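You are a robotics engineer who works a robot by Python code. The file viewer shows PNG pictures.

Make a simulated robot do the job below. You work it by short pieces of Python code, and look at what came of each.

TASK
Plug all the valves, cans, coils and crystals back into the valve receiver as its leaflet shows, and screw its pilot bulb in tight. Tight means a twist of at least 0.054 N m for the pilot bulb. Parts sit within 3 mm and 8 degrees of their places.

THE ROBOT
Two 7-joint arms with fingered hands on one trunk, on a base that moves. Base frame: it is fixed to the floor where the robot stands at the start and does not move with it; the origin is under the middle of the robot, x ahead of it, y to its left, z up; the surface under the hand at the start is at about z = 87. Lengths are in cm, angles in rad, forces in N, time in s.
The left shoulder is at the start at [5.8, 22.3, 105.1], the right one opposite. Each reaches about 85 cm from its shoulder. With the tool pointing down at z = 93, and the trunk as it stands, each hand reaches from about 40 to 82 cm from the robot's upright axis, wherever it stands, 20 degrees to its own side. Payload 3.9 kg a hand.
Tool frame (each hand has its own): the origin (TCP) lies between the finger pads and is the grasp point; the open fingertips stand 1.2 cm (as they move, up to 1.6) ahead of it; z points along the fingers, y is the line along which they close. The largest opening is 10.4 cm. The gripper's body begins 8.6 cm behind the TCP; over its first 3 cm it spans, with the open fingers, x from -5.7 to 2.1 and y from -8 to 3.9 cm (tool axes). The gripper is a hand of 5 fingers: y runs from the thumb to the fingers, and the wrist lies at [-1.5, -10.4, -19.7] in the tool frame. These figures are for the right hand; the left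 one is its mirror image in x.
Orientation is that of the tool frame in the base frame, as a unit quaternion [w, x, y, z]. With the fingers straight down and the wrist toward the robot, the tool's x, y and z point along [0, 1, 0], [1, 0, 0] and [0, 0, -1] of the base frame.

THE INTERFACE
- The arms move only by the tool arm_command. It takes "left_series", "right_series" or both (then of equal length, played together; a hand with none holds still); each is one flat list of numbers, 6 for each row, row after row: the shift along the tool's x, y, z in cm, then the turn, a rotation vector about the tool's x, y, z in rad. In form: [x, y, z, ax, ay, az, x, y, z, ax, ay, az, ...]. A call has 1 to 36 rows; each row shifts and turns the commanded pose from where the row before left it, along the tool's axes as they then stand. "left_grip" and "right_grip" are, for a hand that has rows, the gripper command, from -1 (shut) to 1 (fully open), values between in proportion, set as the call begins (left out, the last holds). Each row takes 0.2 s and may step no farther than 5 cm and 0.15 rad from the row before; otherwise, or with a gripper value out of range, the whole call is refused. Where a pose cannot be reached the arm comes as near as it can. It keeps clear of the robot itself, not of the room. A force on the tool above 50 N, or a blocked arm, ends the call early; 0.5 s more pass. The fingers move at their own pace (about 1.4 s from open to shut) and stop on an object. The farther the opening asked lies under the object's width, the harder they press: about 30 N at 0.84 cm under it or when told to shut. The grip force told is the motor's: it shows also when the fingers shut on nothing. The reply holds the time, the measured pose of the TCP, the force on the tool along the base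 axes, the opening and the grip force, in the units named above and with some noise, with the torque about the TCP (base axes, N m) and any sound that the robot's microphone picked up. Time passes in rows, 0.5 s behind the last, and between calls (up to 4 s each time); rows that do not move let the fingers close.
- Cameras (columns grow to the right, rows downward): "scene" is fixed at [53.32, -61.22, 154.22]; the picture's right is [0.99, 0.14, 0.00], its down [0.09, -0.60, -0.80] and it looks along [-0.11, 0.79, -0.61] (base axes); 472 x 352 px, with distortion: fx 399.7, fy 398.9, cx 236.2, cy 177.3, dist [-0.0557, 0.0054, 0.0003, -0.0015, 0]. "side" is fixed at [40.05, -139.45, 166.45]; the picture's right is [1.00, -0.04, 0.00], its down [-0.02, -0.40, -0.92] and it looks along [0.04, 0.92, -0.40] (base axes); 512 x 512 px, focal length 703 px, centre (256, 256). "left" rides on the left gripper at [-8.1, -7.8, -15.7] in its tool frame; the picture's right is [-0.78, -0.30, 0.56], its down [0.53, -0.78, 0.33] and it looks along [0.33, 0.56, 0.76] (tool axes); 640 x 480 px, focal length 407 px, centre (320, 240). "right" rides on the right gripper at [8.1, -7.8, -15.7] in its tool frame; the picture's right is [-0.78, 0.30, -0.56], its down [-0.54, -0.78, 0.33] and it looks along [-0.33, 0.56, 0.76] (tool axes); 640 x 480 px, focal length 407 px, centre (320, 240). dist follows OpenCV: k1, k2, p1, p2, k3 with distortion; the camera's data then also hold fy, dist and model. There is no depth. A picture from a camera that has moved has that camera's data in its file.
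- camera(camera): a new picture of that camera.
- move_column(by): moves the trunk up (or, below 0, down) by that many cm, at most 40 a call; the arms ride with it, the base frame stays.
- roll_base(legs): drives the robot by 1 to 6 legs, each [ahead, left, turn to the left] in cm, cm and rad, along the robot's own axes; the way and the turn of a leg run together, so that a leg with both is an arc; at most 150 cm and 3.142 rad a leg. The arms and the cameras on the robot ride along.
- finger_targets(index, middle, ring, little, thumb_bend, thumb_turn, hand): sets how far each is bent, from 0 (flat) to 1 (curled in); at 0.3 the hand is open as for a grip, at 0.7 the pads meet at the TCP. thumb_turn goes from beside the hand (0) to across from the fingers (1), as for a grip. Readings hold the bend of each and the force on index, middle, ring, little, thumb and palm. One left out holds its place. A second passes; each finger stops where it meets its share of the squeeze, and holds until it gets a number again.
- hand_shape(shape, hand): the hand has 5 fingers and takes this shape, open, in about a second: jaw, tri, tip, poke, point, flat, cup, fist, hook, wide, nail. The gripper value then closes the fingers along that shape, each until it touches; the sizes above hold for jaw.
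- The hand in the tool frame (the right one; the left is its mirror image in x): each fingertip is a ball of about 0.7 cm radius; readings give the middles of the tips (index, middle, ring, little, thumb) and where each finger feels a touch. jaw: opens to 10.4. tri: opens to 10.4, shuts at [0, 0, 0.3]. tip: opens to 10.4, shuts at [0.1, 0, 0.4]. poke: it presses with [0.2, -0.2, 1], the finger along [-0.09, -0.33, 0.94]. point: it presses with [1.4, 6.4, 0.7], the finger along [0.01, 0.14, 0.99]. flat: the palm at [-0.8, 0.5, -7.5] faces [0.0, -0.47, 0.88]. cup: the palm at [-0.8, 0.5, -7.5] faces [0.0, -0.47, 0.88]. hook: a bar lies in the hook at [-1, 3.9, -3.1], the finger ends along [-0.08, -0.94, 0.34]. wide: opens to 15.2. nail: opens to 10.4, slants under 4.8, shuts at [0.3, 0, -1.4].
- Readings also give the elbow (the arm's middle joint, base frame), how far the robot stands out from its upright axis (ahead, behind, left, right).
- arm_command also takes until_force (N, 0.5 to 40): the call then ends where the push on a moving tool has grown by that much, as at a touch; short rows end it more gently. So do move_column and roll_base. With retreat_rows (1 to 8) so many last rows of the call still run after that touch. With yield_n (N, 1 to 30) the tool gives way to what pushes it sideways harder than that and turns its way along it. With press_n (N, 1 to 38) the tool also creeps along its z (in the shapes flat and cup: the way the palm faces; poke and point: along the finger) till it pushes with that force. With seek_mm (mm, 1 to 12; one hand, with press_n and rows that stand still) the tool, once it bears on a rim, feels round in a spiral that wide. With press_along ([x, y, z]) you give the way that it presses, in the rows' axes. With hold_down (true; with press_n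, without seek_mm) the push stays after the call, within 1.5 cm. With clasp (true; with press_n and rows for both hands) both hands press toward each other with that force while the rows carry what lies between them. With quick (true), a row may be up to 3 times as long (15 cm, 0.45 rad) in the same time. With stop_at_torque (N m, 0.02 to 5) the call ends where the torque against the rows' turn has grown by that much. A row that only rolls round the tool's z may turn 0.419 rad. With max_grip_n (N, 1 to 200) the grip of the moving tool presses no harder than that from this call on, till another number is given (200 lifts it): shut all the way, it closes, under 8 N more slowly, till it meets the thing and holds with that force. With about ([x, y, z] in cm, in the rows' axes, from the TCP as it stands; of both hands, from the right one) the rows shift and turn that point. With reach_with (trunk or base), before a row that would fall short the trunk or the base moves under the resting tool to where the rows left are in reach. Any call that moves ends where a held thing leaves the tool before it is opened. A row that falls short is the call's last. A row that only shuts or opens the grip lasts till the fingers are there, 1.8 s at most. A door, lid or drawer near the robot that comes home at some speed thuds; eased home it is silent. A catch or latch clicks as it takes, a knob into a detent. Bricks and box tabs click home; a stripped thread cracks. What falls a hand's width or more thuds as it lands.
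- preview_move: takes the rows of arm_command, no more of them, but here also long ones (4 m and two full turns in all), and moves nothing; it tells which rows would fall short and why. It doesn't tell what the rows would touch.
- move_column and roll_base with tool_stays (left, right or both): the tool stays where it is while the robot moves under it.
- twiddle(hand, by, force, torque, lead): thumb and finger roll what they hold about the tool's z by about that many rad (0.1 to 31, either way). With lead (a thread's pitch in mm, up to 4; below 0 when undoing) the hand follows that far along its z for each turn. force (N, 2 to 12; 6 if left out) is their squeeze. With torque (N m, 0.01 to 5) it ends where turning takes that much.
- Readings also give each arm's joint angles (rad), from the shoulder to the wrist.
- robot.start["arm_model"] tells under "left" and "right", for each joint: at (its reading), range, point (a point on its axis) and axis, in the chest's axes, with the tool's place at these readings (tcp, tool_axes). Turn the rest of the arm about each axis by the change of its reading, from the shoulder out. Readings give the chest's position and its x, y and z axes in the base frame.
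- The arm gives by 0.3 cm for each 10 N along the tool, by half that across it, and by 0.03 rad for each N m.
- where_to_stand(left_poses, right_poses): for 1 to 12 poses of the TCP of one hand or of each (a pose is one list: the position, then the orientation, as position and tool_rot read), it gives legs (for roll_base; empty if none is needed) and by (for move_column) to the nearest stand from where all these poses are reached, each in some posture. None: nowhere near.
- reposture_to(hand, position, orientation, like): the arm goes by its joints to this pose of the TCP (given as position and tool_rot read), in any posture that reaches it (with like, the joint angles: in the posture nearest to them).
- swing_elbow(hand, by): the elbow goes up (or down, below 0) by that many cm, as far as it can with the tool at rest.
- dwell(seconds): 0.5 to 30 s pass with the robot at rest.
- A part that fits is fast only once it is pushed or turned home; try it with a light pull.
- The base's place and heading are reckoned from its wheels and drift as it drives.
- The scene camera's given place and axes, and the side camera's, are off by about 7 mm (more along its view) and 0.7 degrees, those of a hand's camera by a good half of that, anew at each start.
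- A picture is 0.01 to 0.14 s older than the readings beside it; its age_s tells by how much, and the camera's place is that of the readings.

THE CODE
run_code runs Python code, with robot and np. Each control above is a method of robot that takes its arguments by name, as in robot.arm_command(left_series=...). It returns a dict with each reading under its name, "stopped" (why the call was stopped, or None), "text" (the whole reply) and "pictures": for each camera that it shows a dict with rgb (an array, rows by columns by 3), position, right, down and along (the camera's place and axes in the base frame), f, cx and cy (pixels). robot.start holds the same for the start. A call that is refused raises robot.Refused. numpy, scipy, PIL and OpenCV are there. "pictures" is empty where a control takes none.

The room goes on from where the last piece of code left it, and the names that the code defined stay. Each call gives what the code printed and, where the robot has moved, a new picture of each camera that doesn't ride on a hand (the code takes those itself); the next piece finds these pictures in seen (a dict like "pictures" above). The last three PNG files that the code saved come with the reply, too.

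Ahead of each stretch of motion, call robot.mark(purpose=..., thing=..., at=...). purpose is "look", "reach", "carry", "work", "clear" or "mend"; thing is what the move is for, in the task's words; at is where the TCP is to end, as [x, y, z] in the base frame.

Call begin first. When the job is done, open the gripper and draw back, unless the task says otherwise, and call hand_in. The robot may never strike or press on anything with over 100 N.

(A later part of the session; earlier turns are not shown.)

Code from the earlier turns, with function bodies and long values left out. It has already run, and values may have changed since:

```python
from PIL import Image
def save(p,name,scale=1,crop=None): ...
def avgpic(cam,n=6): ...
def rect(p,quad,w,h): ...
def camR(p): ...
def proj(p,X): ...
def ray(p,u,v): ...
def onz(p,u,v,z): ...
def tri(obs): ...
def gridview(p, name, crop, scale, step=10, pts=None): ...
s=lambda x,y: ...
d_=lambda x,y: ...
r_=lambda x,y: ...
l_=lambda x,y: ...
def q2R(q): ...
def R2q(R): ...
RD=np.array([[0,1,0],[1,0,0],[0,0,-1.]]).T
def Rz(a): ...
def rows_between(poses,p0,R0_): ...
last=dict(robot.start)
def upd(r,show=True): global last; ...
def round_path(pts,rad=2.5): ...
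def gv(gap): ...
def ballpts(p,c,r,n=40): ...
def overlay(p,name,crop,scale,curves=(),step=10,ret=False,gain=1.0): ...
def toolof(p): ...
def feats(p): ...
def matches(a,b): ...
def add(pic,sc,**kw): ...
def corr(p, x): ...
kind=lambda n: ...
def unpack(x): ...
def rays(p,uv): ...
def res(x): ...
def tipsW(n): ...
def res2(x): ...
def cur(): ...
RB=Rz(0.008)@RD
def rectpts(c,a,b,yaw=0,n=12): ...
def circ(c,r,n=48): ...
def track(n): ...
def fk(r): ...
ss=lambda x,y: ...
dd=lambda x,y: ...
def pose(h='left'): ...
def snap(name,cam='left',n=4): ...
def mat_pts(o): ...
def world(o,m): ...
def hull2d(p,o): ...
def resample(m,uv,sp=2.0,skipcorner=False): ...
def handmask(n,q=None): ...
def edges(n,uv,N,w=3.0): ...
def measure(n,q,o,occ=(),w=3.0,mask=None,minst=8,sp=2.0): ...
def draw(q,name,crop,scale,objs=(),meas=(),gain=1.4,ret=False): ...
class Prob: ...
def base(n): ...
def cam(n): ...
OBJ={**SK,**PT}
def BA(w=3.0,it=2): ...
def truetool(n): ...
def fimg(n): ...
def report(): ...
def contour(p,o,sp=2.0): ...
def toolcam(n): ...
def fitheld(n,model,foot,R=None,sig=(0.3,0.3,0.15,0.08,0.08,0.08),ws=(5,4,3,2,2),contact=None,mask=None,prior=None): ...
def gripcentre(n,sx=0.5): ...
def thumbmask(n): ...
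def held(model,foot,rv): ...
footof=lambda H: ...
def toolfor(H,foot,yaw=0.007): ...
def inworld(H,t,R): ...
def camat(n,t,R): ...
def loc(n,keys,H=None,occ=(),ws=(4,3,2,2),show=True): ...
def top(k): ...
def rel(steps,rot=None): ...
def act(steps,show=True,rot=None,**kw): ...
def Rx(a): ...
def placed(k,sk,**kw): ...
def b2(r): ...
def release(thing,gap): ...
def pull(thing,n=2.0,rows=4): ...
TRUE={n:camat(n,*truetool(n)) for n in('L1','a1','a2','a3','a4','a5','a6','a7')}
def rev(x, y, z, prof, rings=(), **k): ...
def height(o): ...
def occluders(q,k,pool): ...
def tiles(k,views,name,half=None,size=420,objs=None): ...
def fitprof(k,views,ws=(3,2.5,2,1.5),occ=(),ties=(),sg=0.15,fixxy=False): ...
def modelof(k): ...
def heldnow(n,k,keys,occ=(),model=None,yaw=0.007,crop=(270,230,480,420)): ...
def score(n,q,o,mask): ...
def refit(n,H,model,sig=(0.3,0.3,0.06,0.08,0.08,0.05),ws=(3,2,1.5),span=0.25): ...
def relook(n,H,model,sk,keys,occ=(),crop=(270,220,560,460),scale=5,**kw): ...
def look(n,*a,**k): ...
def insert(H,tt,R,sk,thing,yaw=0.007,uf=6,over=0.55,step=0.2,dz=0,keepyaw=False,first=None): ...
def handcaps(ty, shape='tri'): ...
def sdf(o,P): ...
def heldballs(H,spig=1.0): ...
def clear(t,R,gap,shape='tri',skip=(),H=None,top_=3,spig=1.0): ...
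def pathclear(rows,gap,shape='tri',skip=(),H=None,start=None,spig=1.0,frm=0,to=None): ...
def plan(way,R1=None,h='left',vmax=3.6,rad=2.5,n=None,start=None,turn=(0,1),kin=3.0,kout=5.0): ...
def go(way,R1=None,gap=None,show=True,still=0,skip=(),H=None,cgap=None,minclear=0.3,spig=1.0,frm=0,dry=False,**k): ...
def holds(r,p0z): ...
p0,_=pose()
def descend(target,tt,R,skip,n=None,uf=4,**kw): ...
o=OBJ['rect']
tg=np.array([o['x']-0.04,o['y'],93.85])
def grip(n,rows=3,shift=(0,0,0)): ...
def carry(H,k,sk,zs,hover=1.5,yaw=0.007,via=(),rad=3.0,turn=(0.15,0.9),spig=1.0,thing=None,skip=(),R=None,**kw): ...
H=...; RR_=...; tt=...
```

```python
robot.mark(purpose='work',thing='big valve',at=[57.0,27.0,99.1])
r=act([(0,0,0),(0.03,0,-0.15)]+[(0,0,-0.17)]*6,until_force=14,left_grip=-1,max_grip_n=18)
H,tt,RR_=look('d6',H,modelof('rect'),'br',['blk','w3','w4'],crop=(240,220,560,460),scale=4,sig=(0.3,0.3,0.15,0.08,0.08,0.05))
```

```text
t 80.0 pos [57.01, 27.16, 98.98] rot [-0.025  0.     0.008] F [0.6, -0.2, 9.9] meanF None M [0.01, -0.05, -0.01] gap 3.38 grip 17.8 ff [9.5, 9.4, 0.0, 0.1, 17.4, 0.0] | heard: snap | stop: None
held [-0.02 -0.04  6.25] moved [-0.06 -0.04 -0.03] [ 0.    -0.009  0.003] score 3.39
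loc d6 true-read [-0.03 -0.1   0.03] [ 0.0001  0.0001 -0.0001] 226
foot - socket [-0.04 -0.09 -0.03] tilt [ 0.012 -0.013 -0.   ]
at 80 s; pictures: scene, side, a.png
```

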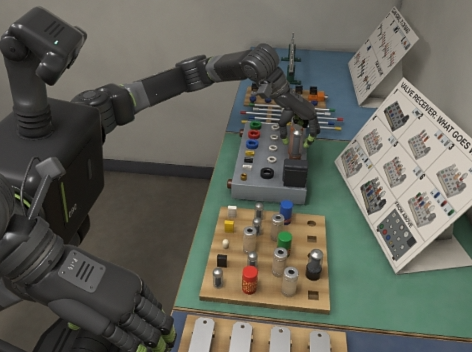

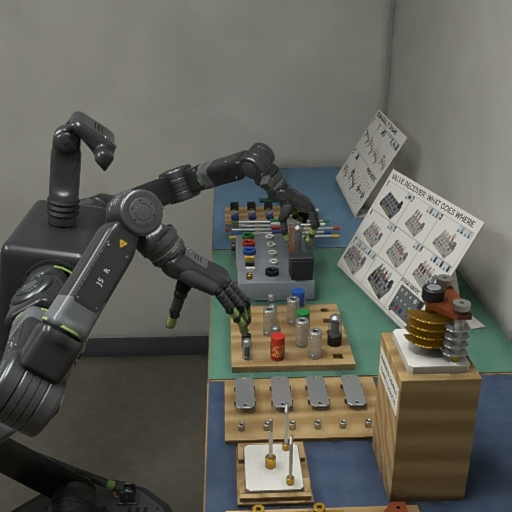

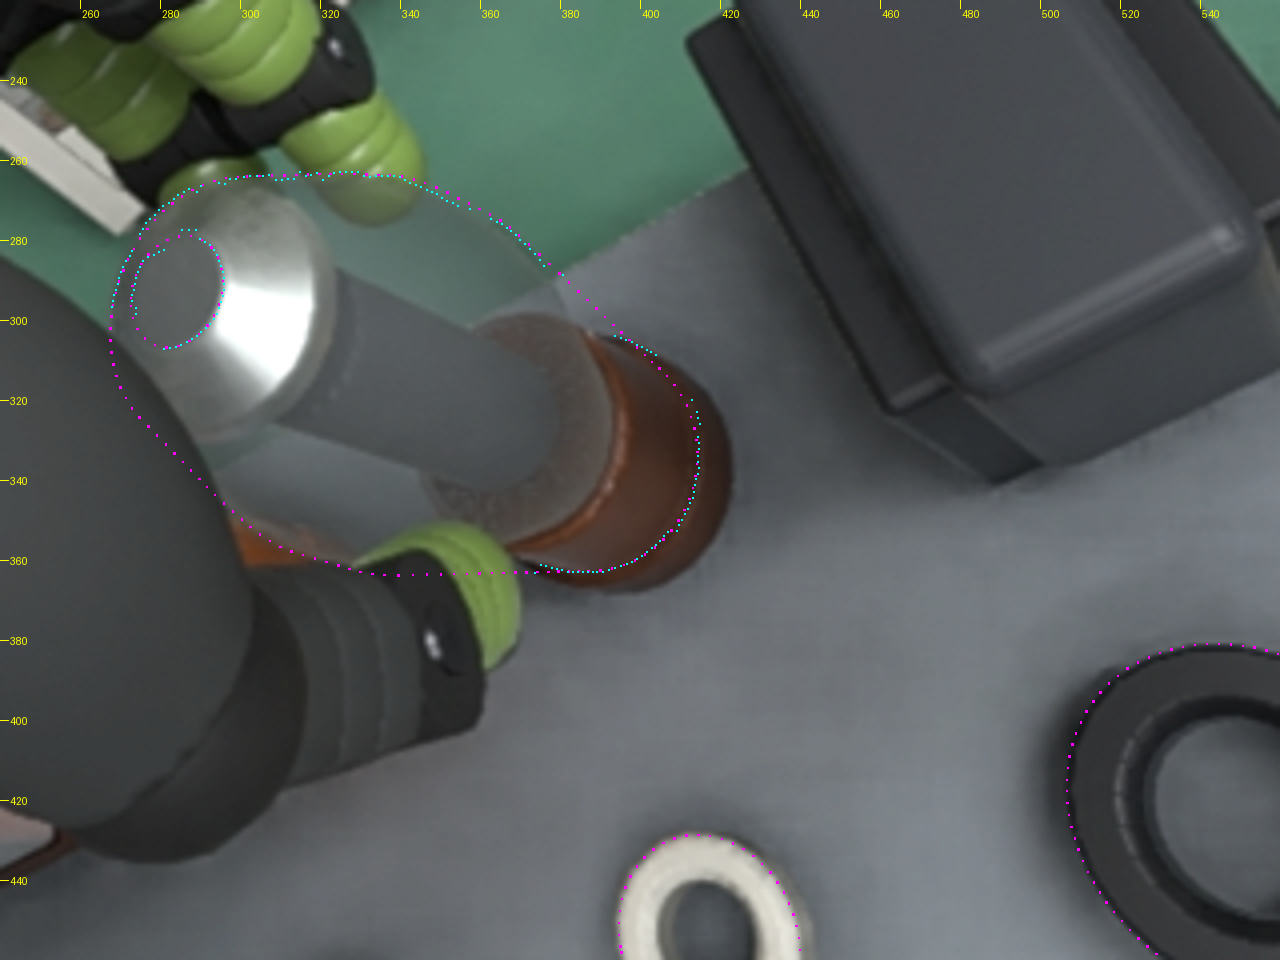

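```python
def pull(thing,extra=0.17,k=0.052):
    p0,R=pose();robot.mark(purpose='work',thing=thing,at=list(p0+[0,0,0.1]))
    d=k*max(0,last['left_wrist_force'][2])+extra
    for i in range(3):
        r=act([(0,0,d/2),(0,0,d/2),(0,0,0),(0,0,0),(0,0,0)] if d>0.3 else [(0,0,d),(0,0,0),(0,0,0),(0,0,0)],show=False)
        dz=r['left_position'][2]-p0[2];F=r['left_mean force'][2]
        print('pull: d',round(d,2),'dz',round(dz,2),'F',r['left_wrist_force'],'meanF',r['left_mean force'],'heard',r.get('heard'),r['stopped'])
        if F<-1.1 and dz<0.3: return True
        if dz>0.3: return False
        d=max(0.1,k*(F+2.2))
    return False
assert pull('big valve')
placed('rect','br');release('big valve',5.2)
o=OBJ['blkv'];tg=np.array([o['x']-0.07,o['y'],93.2])
robot.mark(purpose='reach',thing='black-based valve',at=list(tg))
p0,_=pose()
r=go([p0+[0,0,5.8],(61,3,102),tg+[0,0,6.5],tg+[0,0,3.4]],RB,rad=[1.5,4,2.5],turn=(0.1,0.9),skip=['rect'])
snap('e1');tt,RR_=loc('e1',['blkv','green','sh1','sh2'],occ=['sh1','sh2'])
draw(camat('e1',tt,RR_),'a.png',(250,150,640,480),3,[OBJ[k] for k in ('blkv','green','sh1','sh2')])
```

```text
pull: d 0.68 dz 0.11 F [0.4, -1.0, 1.3] meanF [0.57, -0.97, 1.62] heard None None
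pull: d 0.2 dz 0.31 F [2.2, -1.5, -3.2] meanF [1.83, -0.55, -3.31] heard None None
Traceback (most recent call last):
  File "code54", line 13, in <module>
    assert pull('big valve')
           ~~~~^^^^^^^^^^^^^
AssertionError
at 82 s; pictures: scene, side
```

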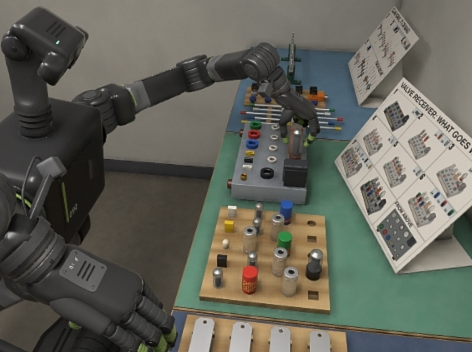

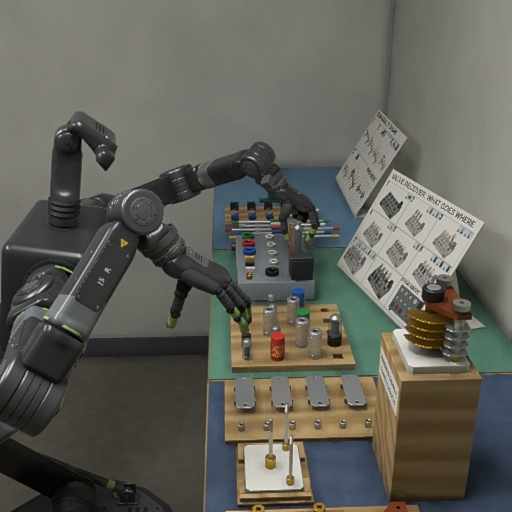

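```python
H,tt,RR_=look('d7',H,modelof('rect'),'br',['blk','w3','w4'],crop=(240,220,560,460),scale=4,sig=(0.3,0.3,0.15,0.08,0.08,0.05))
ims=[overlay(toolcam(n),None,(340,280,440,380),5,ret=True,gain=2) for n in('d5','d6','d7')];W=Image.new('RGB',(1500,500))
for i,im in enumerate(ims): W.paste(im,(500*i,0))
W.save('b.png')
```

```text
held [-0.17  0.01  6.33] moved [-0.15  0.05  0.08] [-0.009 -0.024  0.001] score 3.37
loc d7 true-read [ 0.04 -0.02 -0.11] [-0.     -0.001   0.0003] 232
foot - socket [-0.04 -0.11  0.06] tilt [-0.01  -0.018 -0.004]
at 82 s; pictures: a.png, b.png
```

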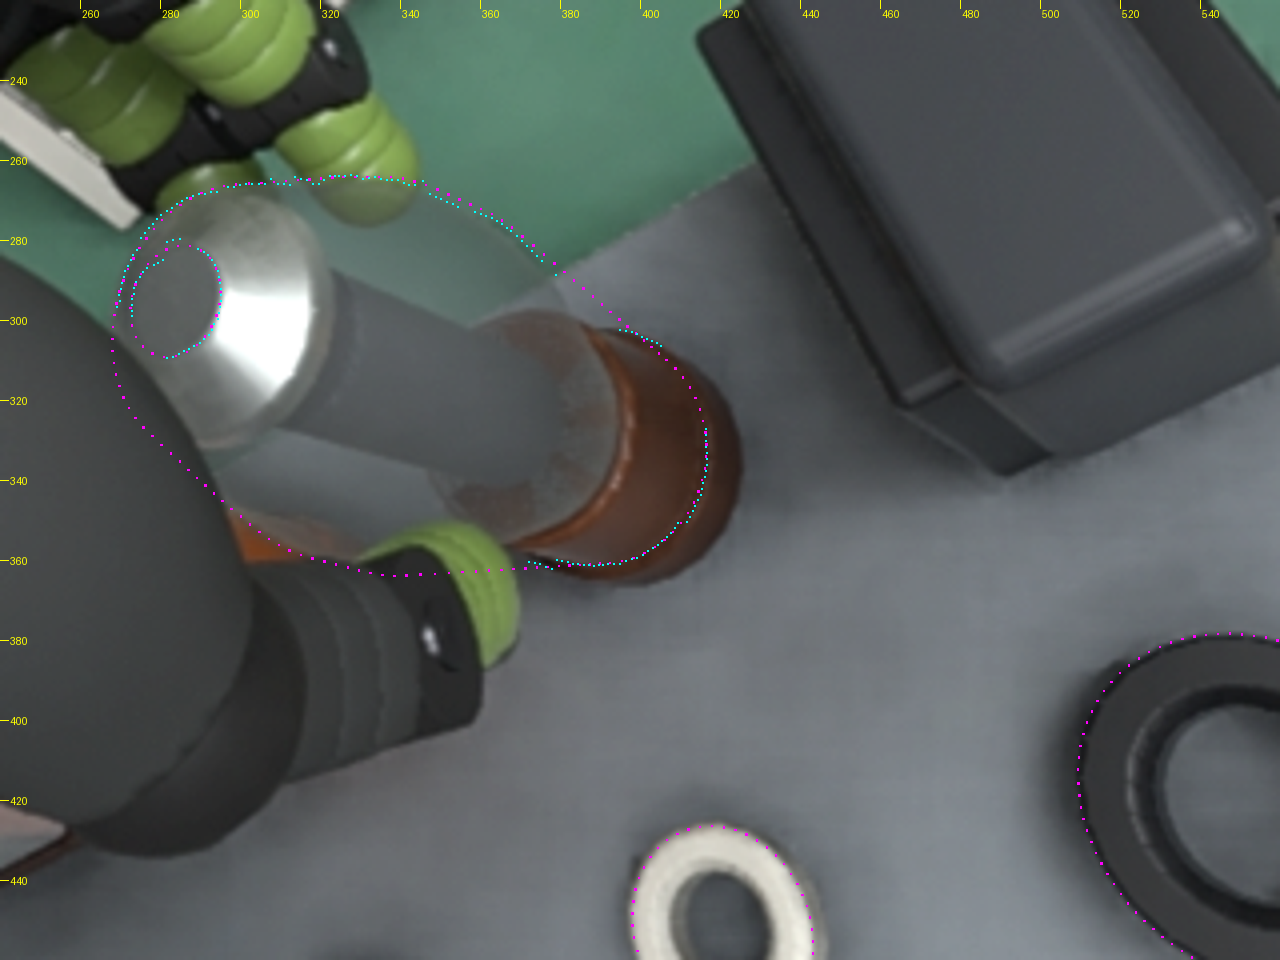

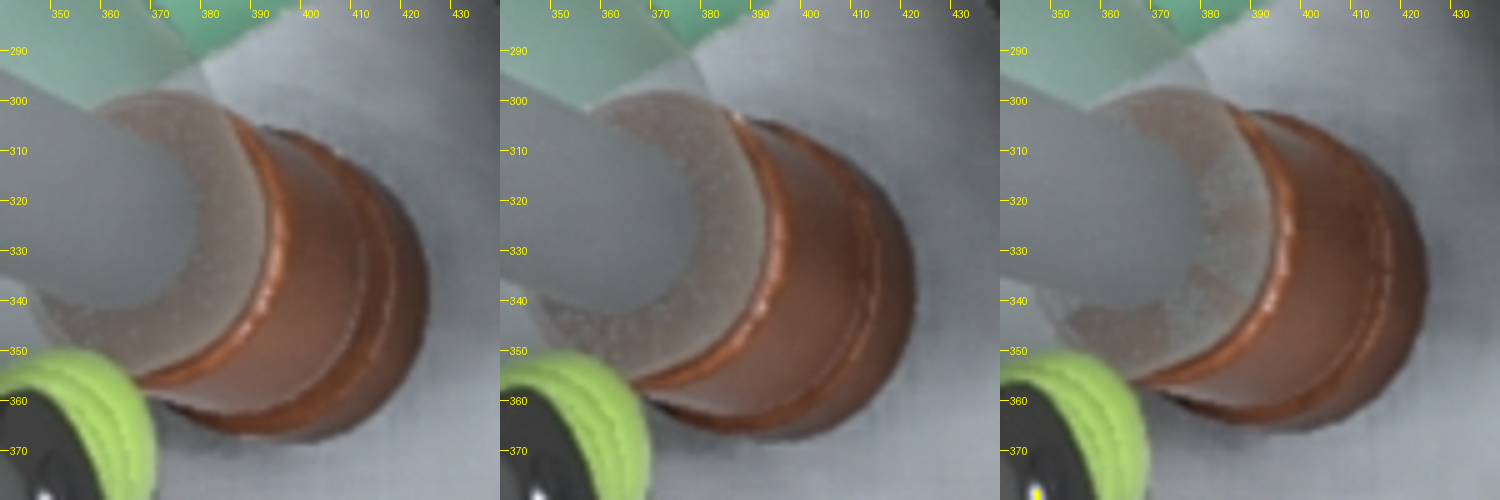

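```python
def pull(thing,extra=0.2,k=0.06):
    p0,R=pose();robot.mark(purpose='work',thing=thing,at=list(p0+[0,0,0.1]));F0=max(0,last['left_wrist_force'][2])
    d=k*F0+extra;lim=0.28+0.015*F0
    for i in range(3):
        r=act([(0,0,d/2),(0,0,d/2),(0,0,0),(0,0,0),(0,0,0)] if d>0.3 else [(0,0,d),(0,0,0),(0,0,0),(0,0,0)],show=False)
        dz=r['left_position'][2]-p0[2];F=r['left_mean force'][2]
        print('pull: d',round(d,2),'dz',round(dz,2),'F',r['left_wrist_force'],'meanF',r['left_mean force'],'heard',r.get('heard'),r['stopped'])
        if F<-1.1 and dz<lim: return True
        if dz>lim: return False
        d=max(0.08,0.04*(F+2.2))
    return False
placed('rect','br');release('big valve',5.2)
o=OBJ['blkv'];tg=np.array([o['x']-0.07,o['y'],93.2])
robot.mark(purpose='reach',thing='black-based valve',at=list(tg))
p0,_=pose()
r=go([p0+[0,0,5.8],(61,3,102),tg+[0,0,6.5],tg+[0,0,3.4]],RB,rad=[1.5,4,2.5],turn=(0.1,0.9),skip=['rect'])
snap('e1');tt,RR_=loc('e1',['blkv','green','sh1','sh2'],occ=['sh1','sh2'])
draw(camat('e1',tt,RR_),'a.png',(250,150,640,480),3,[OBJ[k] for k in ('blkv','green','sh1','sh2')])
```

```text
t 83.8 pos [57.06, 27.13, 99.28] rot [-0.023  0.008  0.006] F [0.4, -0.3, 0.2] meanF [0.19, 0.04, -1.08] M [-0.01, -0.01, 0.02] gap 5.26 grip 0.1 ff [0.0, 0.0, 0.0, 0.1, 0.0, 0.0] | heard: None | stop: None
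rows 16 clear [(2.28, 'blkv', 15), (2.85, 'sh2', 15), (3.18, 'orange', 0), (3.63, 'trafo', 0)]
t 87.4 pos [62.17, -6.47, 96.61] rot [0.001 0.001 0.008] F [0.9, 0.3, 0.2] meanF None M [0.01, 0.0, -0.01] gap 5.26 grip 0.0 ff [0.0, 0.1, 0.1, 0.0, 0.0, 0.0] | heard: None | stop: None
loc e1 true-read [-0.01  0.03  0.06] [ 0.0016 -0.0008  0.0011] 268
at 87 s; pictures: scene, side, a.png
```

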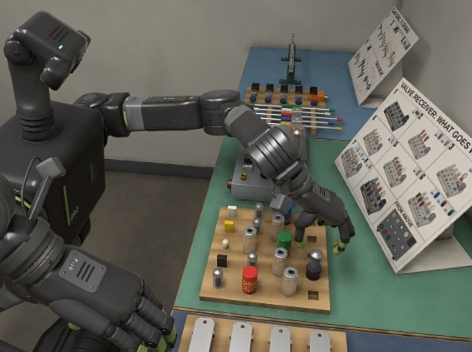

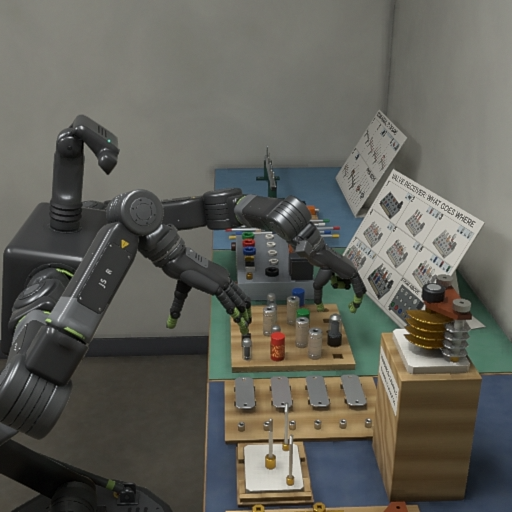

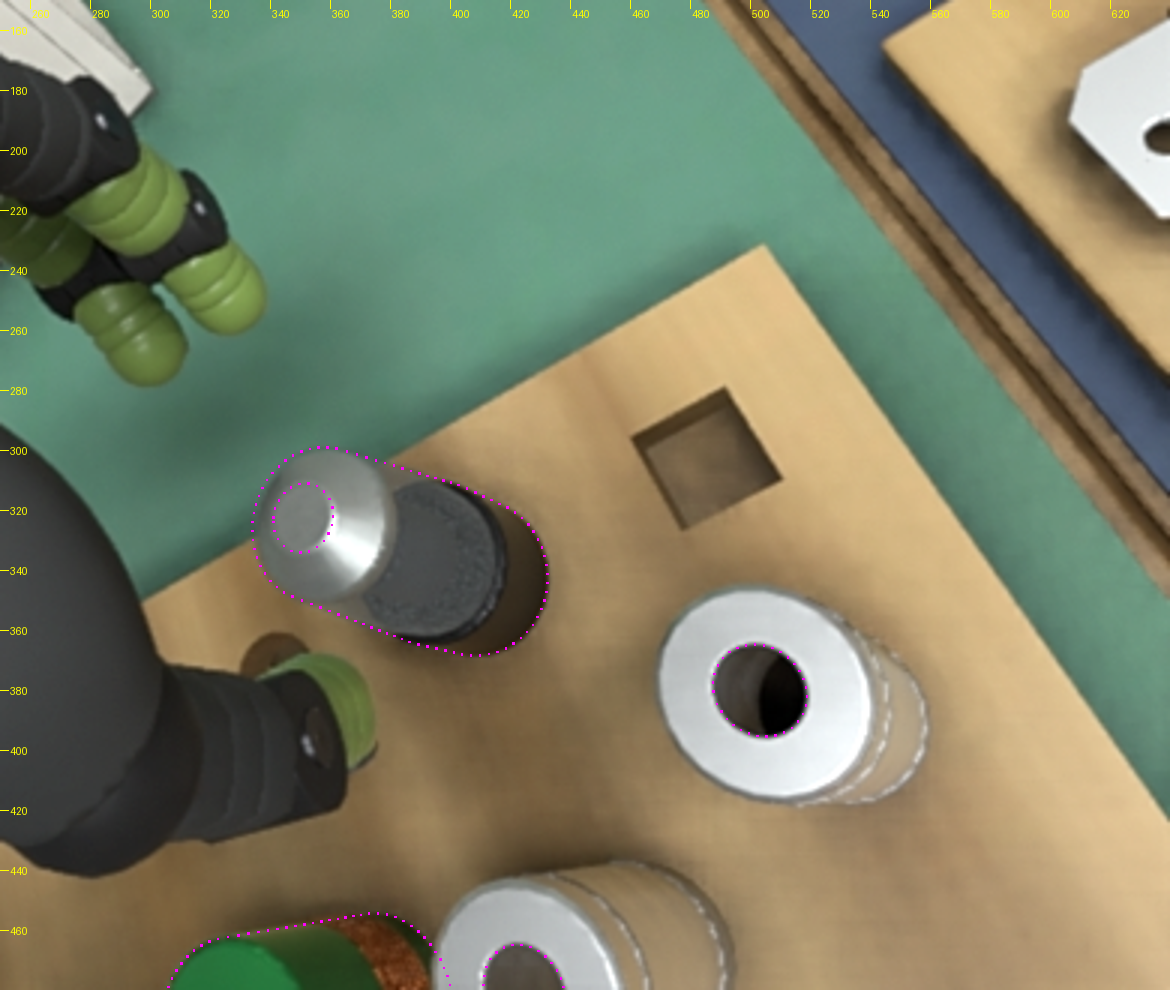

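```python
def pick(n,k,tg,R,tt,keys,occ,gap=None,force=16,rows=4,yaw=0.007,maxerr=0.45,**kw):
    r=descend(tg,tt,R,[k],gap=gap,**kw)
    assert not r['stopped']
    snap(n+'a');t2,R2=loc(n+'a',[k]+keys,occ=occ);e=tg-t2;print('to go',e.round(2))
    assert np.abs(e[:2]).max()<maxerr
    sh=np.where(np.abs(e)>0.07,e,0)*[1,1,0]
    grip(force,rows,sh)
    return heldnow(n+'b',k,keys,occ=occ,yaw=yaw)
H=pick('e2','blkv',tg,RB,tt,['sh1','sh2'],['sh1','sh2'],gap=3.8)
```

```text
rows 6 clear [(1.47, 'sh2', 5), (2.94, 'sh1', 5), (3.76, 'green', 5), (4.59, 'board', 5)]
t 89.2 pos [61.89, -6.42, 93.2] rot [0.001 0.001 0.008] F [0.2, 1.1, 0.7] meanF None M [0.01, 0.0, 0.02] gap 3.77 grip 0.0 ff [0.0, 0.1, 0.0, 0.0, 0.1, 0.0] | heard: None | stop: None
loc e2a true-read [ 0.06 -0.01  0.01] [ 0.0016 -0.0017  0.0002] 204
to go [ 0.02  0.01 -0.01]
t 91.2 pos [61.89, -6.43, 93.23] rot [0.001 0.001 0.008] F [0.1, -0.3, -0.4] meanF [0.08, 0.02, 0.1] M [0.0, -0.04, -0.01] gap 1.92 grip 13.3 ff [7.2, 4.1, 0.0, 0.0, 11.3, 0.0] | heard: None | stop: None
tips [[-0.99, 1.53, 0.48], [0.95, 1.63, 0.32], [2.5, -0.72, -6.31], [3.59, -0.76, -6.75], [0.1, -1.85, 0.34]] [[-0.85, 1.1, 0.5], [0.69, 1.29, 0.36], None, None, [0.13, -1.32, 0.23]]
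loc e2b true-read [ 0.05 -0.07 -0.01] [0.0001 0.     0.0009] 73
foot expected [0.07 0.12 5.74] fit [0.1  0.02 5.77] [ 0.012 -0.005 -0.004]
at 91 s; pictures: scene, side, b.png
```

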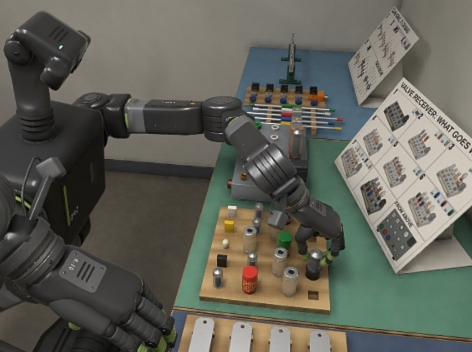

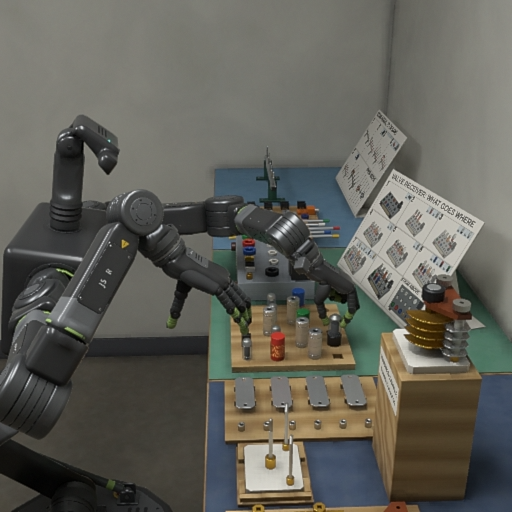

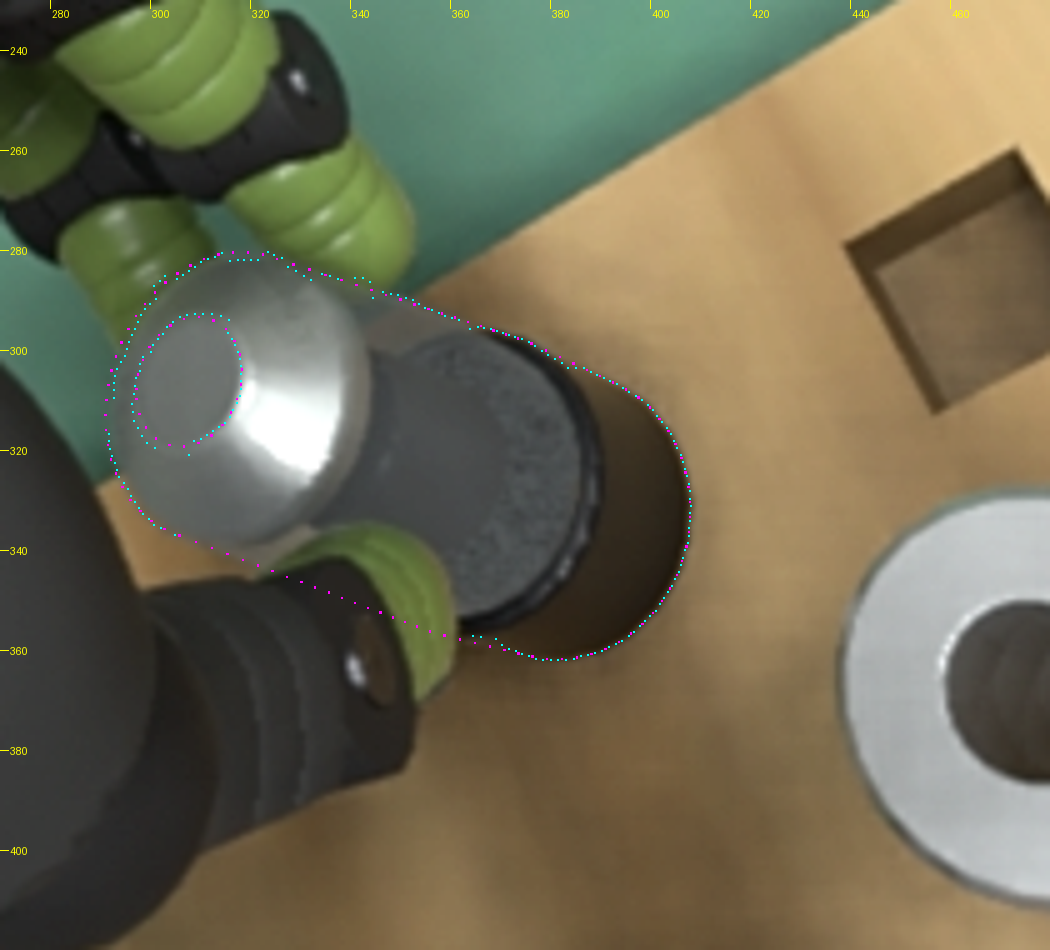

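```python
r=carry(H,'blkv','blk',101.8,hover=1.65,via=[(51,14,102)],rad=[2.5,5,1.8],spig=1.05,thing='black-based valve')
H,tt,RR_=look('e3',H,modelof('blkv'),'blk',['blk','w4'],crop=(200,200,640,480),scale=3)
```

```text
rows 15 clear [(0.6, 'blk', 14), (1.48, 'sh4', 6), (1.71, 'chassis', 14), (2.05, 'trafo', 10)]
t 94.5 pos [50.07, 21.3, 100.07] rot [ 0.007 -0.01   0.01 ] F [-0.7, 0.3, -1.0] meanF None M [-0.02, -0.01, -0.01] gap 1.88 grip 16.0 ff [9.7, 6.8, 0.1, 0.1, 14.5, 0.0] | heard: None | stop: None
held [ 0.16 -0.01  5.8 ] moved [ 0.06 -0.02  0.04] [ 0.008  0.016 -0.015] score 4.51
loc e3 true-read [-0.02  0.04  0.03] [ 0.0002  0.0001 -0.    ] 58
foot - socket [ 0.08 -0.03  1.67] tilt [0.016 0.008 0.026]
at 95 s; pictures: scene, side, a.png
```

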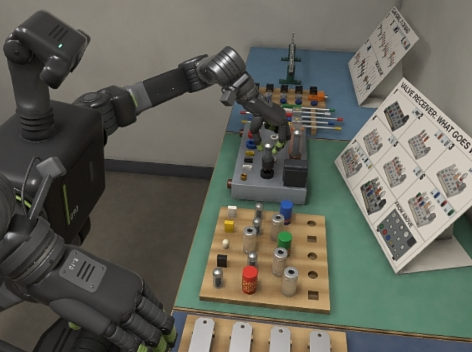

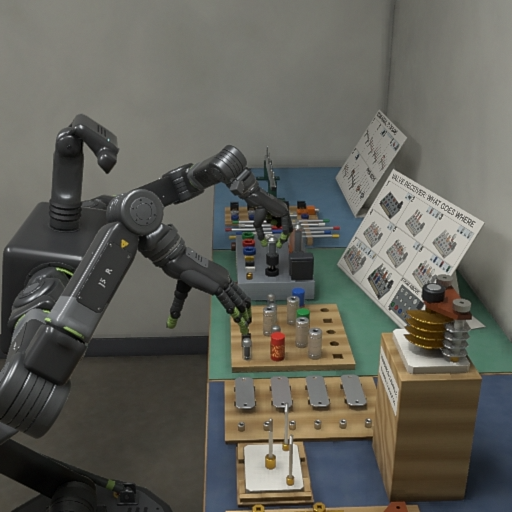

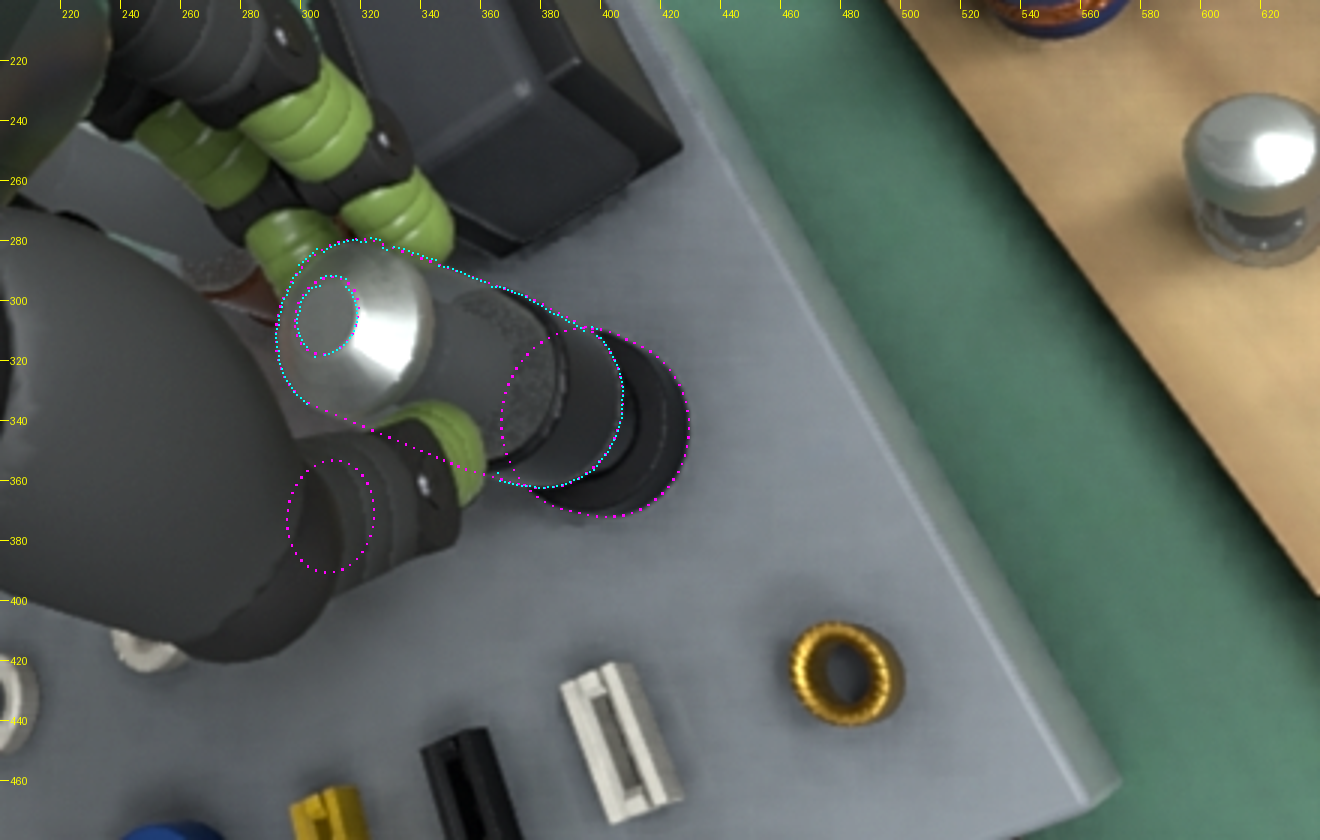

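```python
TRUE['e3']=camat('e3',tt,RR_);HE3=H
r=insert(H,tt,RR_,'blk','black-based valve',keepyaw=True,first=0.15,uf=11,over=0.6)
H,tt,RR_=look('e4',H,modelof('blkv'),'blk',['blk'],crop=(240,220,560,460),scale=4,sig=(0.3,0.3,0.15,0.08,0.08,0.05))
```

```text
delta [-0.13  0.12 -1.67] [-0.016 -0.009 -0.   ] seat z (reading) 98.4
t 97.4 pos [49.9, 21.37, 98.88] rot [-0.008 -0.028  0.011] F [1.2, -0.1, 1.2] meanF None M [0.01, 0.02, 0.02] gap 1.9 grip 16.0 ff [10.7, 6.4, 0.0, 0.0, 15.1, 0.0] | heard: None | stop: stopped in row 12 (left hand): the force on the tool changed by as much as was asked; the commanded pose now lies on the row's line, as far along as the tool got
held [ 0.15 -0.02  5.84] moved [-0.02 -0.02  0.04] [ 0.005 -0.01  -0.   ] score 4.57
loc e4 true-read [-0.08  0.06  0.01] [0.0002 0.0003 0.    ] 56
foot - socket [-0.06 -0.05  0.42] tilt [-0.009 -0.004  0.028]
at 97 s; pictures: scene, side, a.png
```

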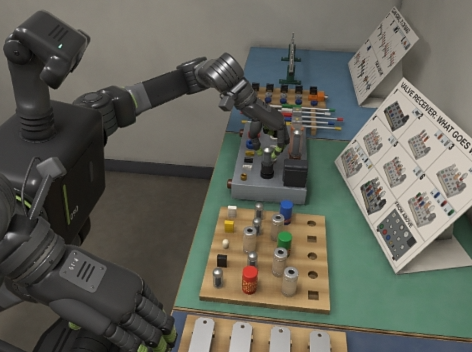

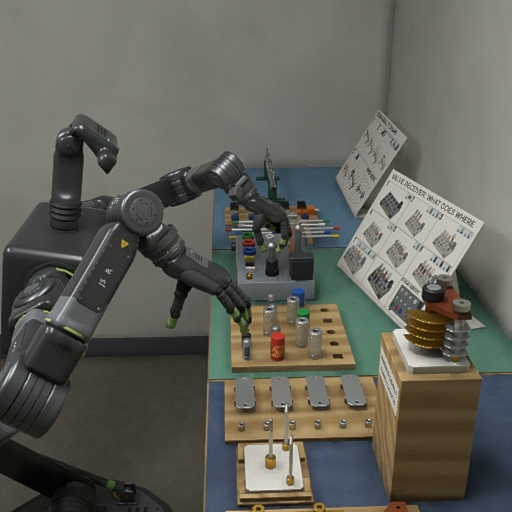

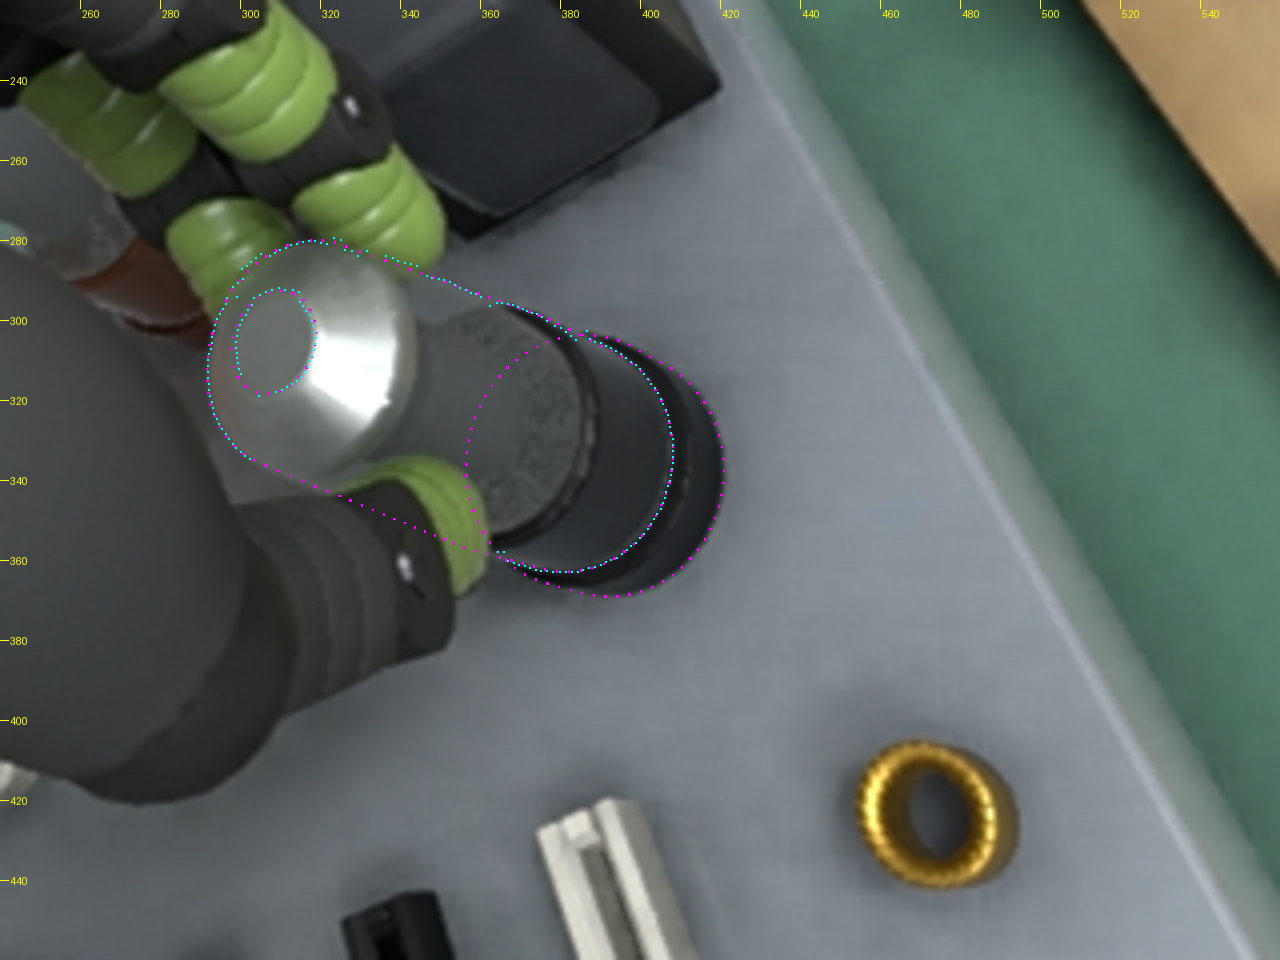

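```python
robot.mark(purpose='work',thing='black-based valve',at=[49.92,21.38,98.42])
r=act([(0.02,0.02,-0.17)]+[(0,0,-0.17)]*6,until_force=18,left_grip=-1,max_grip_n=19)
H,tt,RR_=look('e5',H,modelof('blkv'),'blk',['blk'],crop=(240,220,560,460),scale=4,sig=(0.3,0.3,0.15,0.08,0.08,0.05))
```

```text
t 99.2 pos [49.97, 21.49, 98.31] rot [-0.013 -0.033  0.014] F [1.4, 0.1, 15.2] meanF None M [0.03, 0.02, 0.0] gap 1.83 grip 19.3 ff [12.7, 8.8, 0.0, 0.0, 19.1, 0.0] | heard: snap | stop: None
held [ 0.1  -0.05  5.79] moved [-0.04 -0.03 -0.06] [ 0.005  0.    -0.004] score 4.19
loc e5 true-read [-0.1   0.05  0.  ] [0.0002 0.0004 0.    ] 55
foot - socket [-0.01 -0.   -0.1 ] tilt [-0.014 -0.003  0.035]
at 99 s; pictures: scene, side, a.png
```

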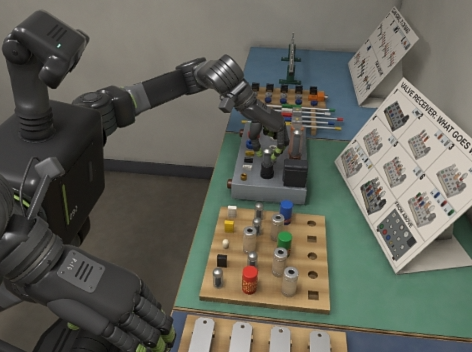

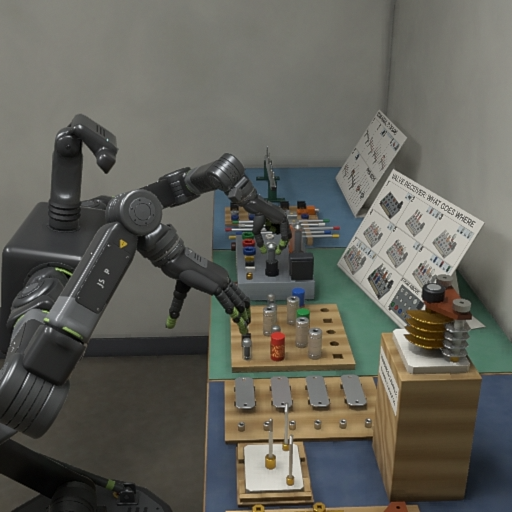

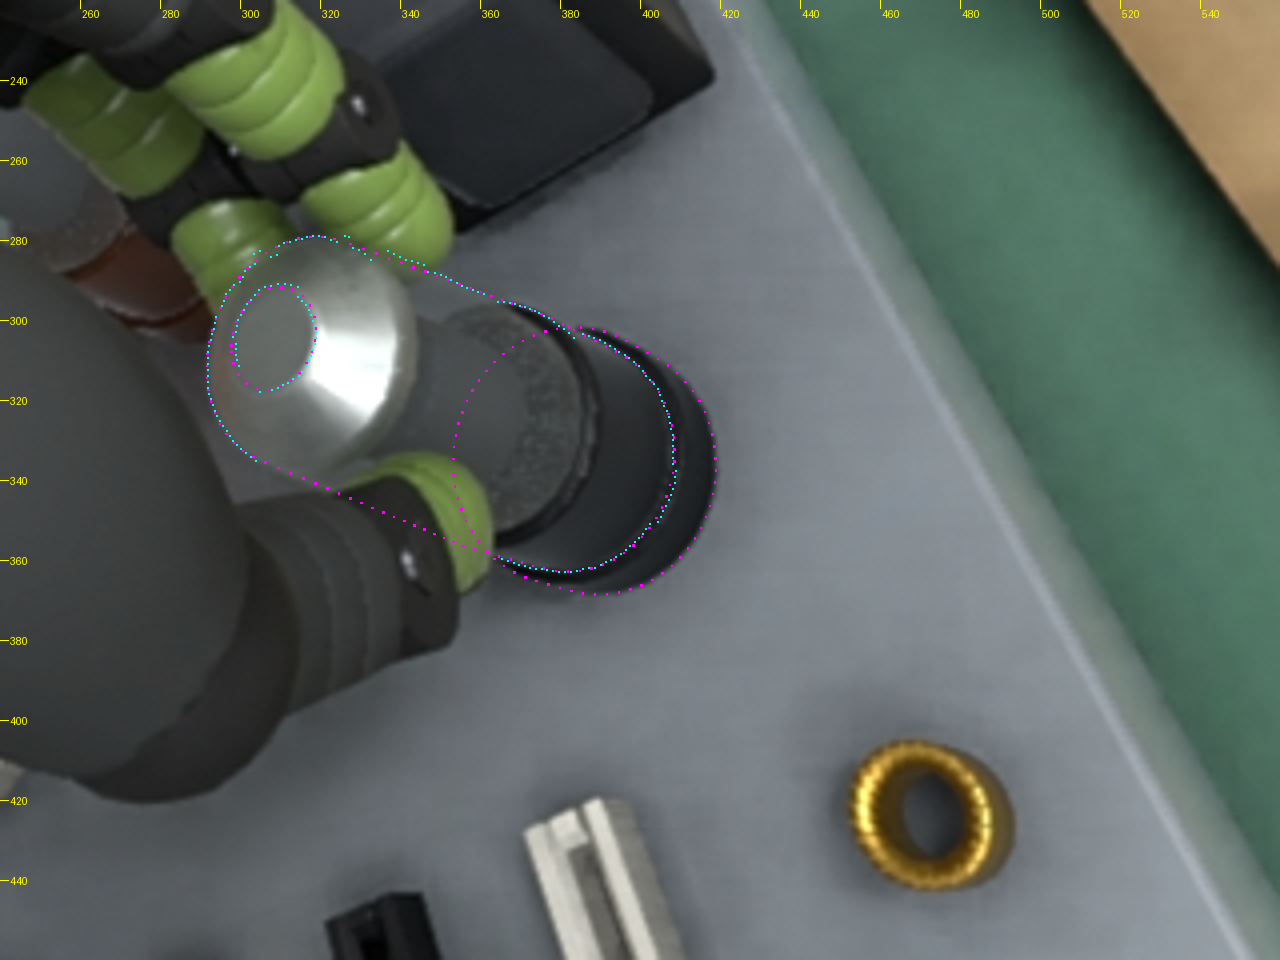

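```python
placed('blkv','blk')
TRUE['e5']=camat('e5',tt,RR_)
yaws=np.arange(-1.6,1.9,0.2)
def scan(t,gap,skip,shape='tri',yaws=yaws):
    return ' '.join('%5.1f'%clear(np.array(t),Rz(y)@RD,gap,shape,skip)[0][0] for y in yaws)
print('yaw ',' '.join('%5.1f'%y for y in yaws))
for sh in('tri','tip'):
    print(sh)
    for k in('v1','v2','v3','v4'): print(k,' ',scan(footof(OBJ[k])+[0,0,3.4],2.8,[k,'board'],sh))
    for k in('w1','w2','w3','w4'): print(k,' ',scan(top(k)+[0,0,3.4],2.8,[k,'chassis'],sh))
OBJ['sh1'].get('only')
for k in('v2','v3','v4','v1'): pass
tiles('v2',['a2','R0','S_c1'],'a.png');tiles('v4',['a1','e3','S_c1'],'b.png');tiles('v3',['a1','a2','S_c1'],'c.png')
```

```text
yaw   -1.6  -1.4  -1.2  -1.0  -0.8  -0.6  -0.4  -0.2  -0.0   0.2   0.4   0.6   0.8   1.0   1.2   1.4   1.6   1.8
tri
v1     1.7   1.7   1.8   1.6   1.4   0.7   0.2   0.0   0.2   0.4   0.5   0.9   1.5   1.4   1.3   1.3   1.4   1.4
v2    -0.7  -0.6  -0.5  -0.1   0.4  -0.1  -0.7  -0.9  -0.5  -0.5  -0.2   0.3   0.5   0.4  -0.2  -1.0  -1.1  -0.8
v3    -0.7  -0.5   0.0   0.4  -0.1  -0.9  -1.5  -1.3  -1.1  -1.2  -0.8  -0.1   0.7   0.5   0.1   0.0   0.2   0.5
v4     0.4   0.5   0.5   0.5   0.9   0.7   0.2   0.0   0.2   0.4   0.5   0.9   1.6   1.6   1.3   1.0   0.9   1.1
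w1     1.0   0.9   0.7   0.4   0.3  -0.4  -0.6  -0.7  -0.6  -0.2  -0.1   0.3   1.0   1.8   2.5   3.0   3.2   3.2
w2     1.0   0.9   0.7   0.4   0.3  -0.4  -0.6  -0.7  -0.6  -0.2  -0.1   0.3   1.0   1.3   1.7   2.4   3.1   3.1
w3     0.0  -0.1  -0.2  -0.2  -0.4  -0.7  -1.3  -1.2  -0.5  -0.5   0.0   0.6   1.2   1.3   1.7   2.4   3.1   3.2
w4    -0.5  -0.9  -1.3  -1.0  -0.7  -1.3  -1.7  -1.4  -0.9  -0.7  -0.2   0.5   1.0   1.2   1.2   1.0   1.0   1.3
tip
v1     1.7   1.7   1.8   1.6   1.5   1.5   1.5   1.0   0.6   0.4   0.6   1.0   1.7   2.1   1.7   1.5   1.4   1.4
v2    -0.4  -0.5  -0.4   0.0   0.4   0.5   0.5   0.2  -0.3  -0.5  -0.2   0.3   0.5   0.4   0.3   0.0  -0.1  -0.7
v3    -0.7  -0.4   0.1   0.4   0.3   0.1  -0.1  -0.8  -1.2  -1.1  -0.7   0.0   0.8   0.5   0.1   0.0   0.2   0.6
v4     0.6   0.5   0.7   1.1   1.1   1.0   1.4   1.0   0.6   0.4   0.6   1.1   1.7   1.6   1.3   1.0   0.9   1.1
w1     1.0   0.9   0.7   0.4   0.3   0.3   0.5   0.1  -0.1  -0.2  -0.1   0.3   1.0   1.8   2.6   3.2   3.2   3.2
w2     1.0   0.9   0.7   0.4   0.3   0.3   0.4   0.1  -0.1  -0.2  -0.1   0.3   1.0   1.3   1.7   2.4   3.1   3.2
w3     0.0  -0.1  -0.2  -0.2  -0.4  -0.1   0.1  -0.1  -0.5  -0.5   0.0   0.7   1.4   1.3   1.7   2.4   3.1   3.2
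w4    -0.5  -0.9  -1.3  -1.0  -0.7  -0.3  -0.2  -0.7  -0.9  -0.7  -0.2   0.5   1.2   1.2   1.2   1.0   1.0   1.3
at 99 s; pictures: a.png, b.png, c.png
```

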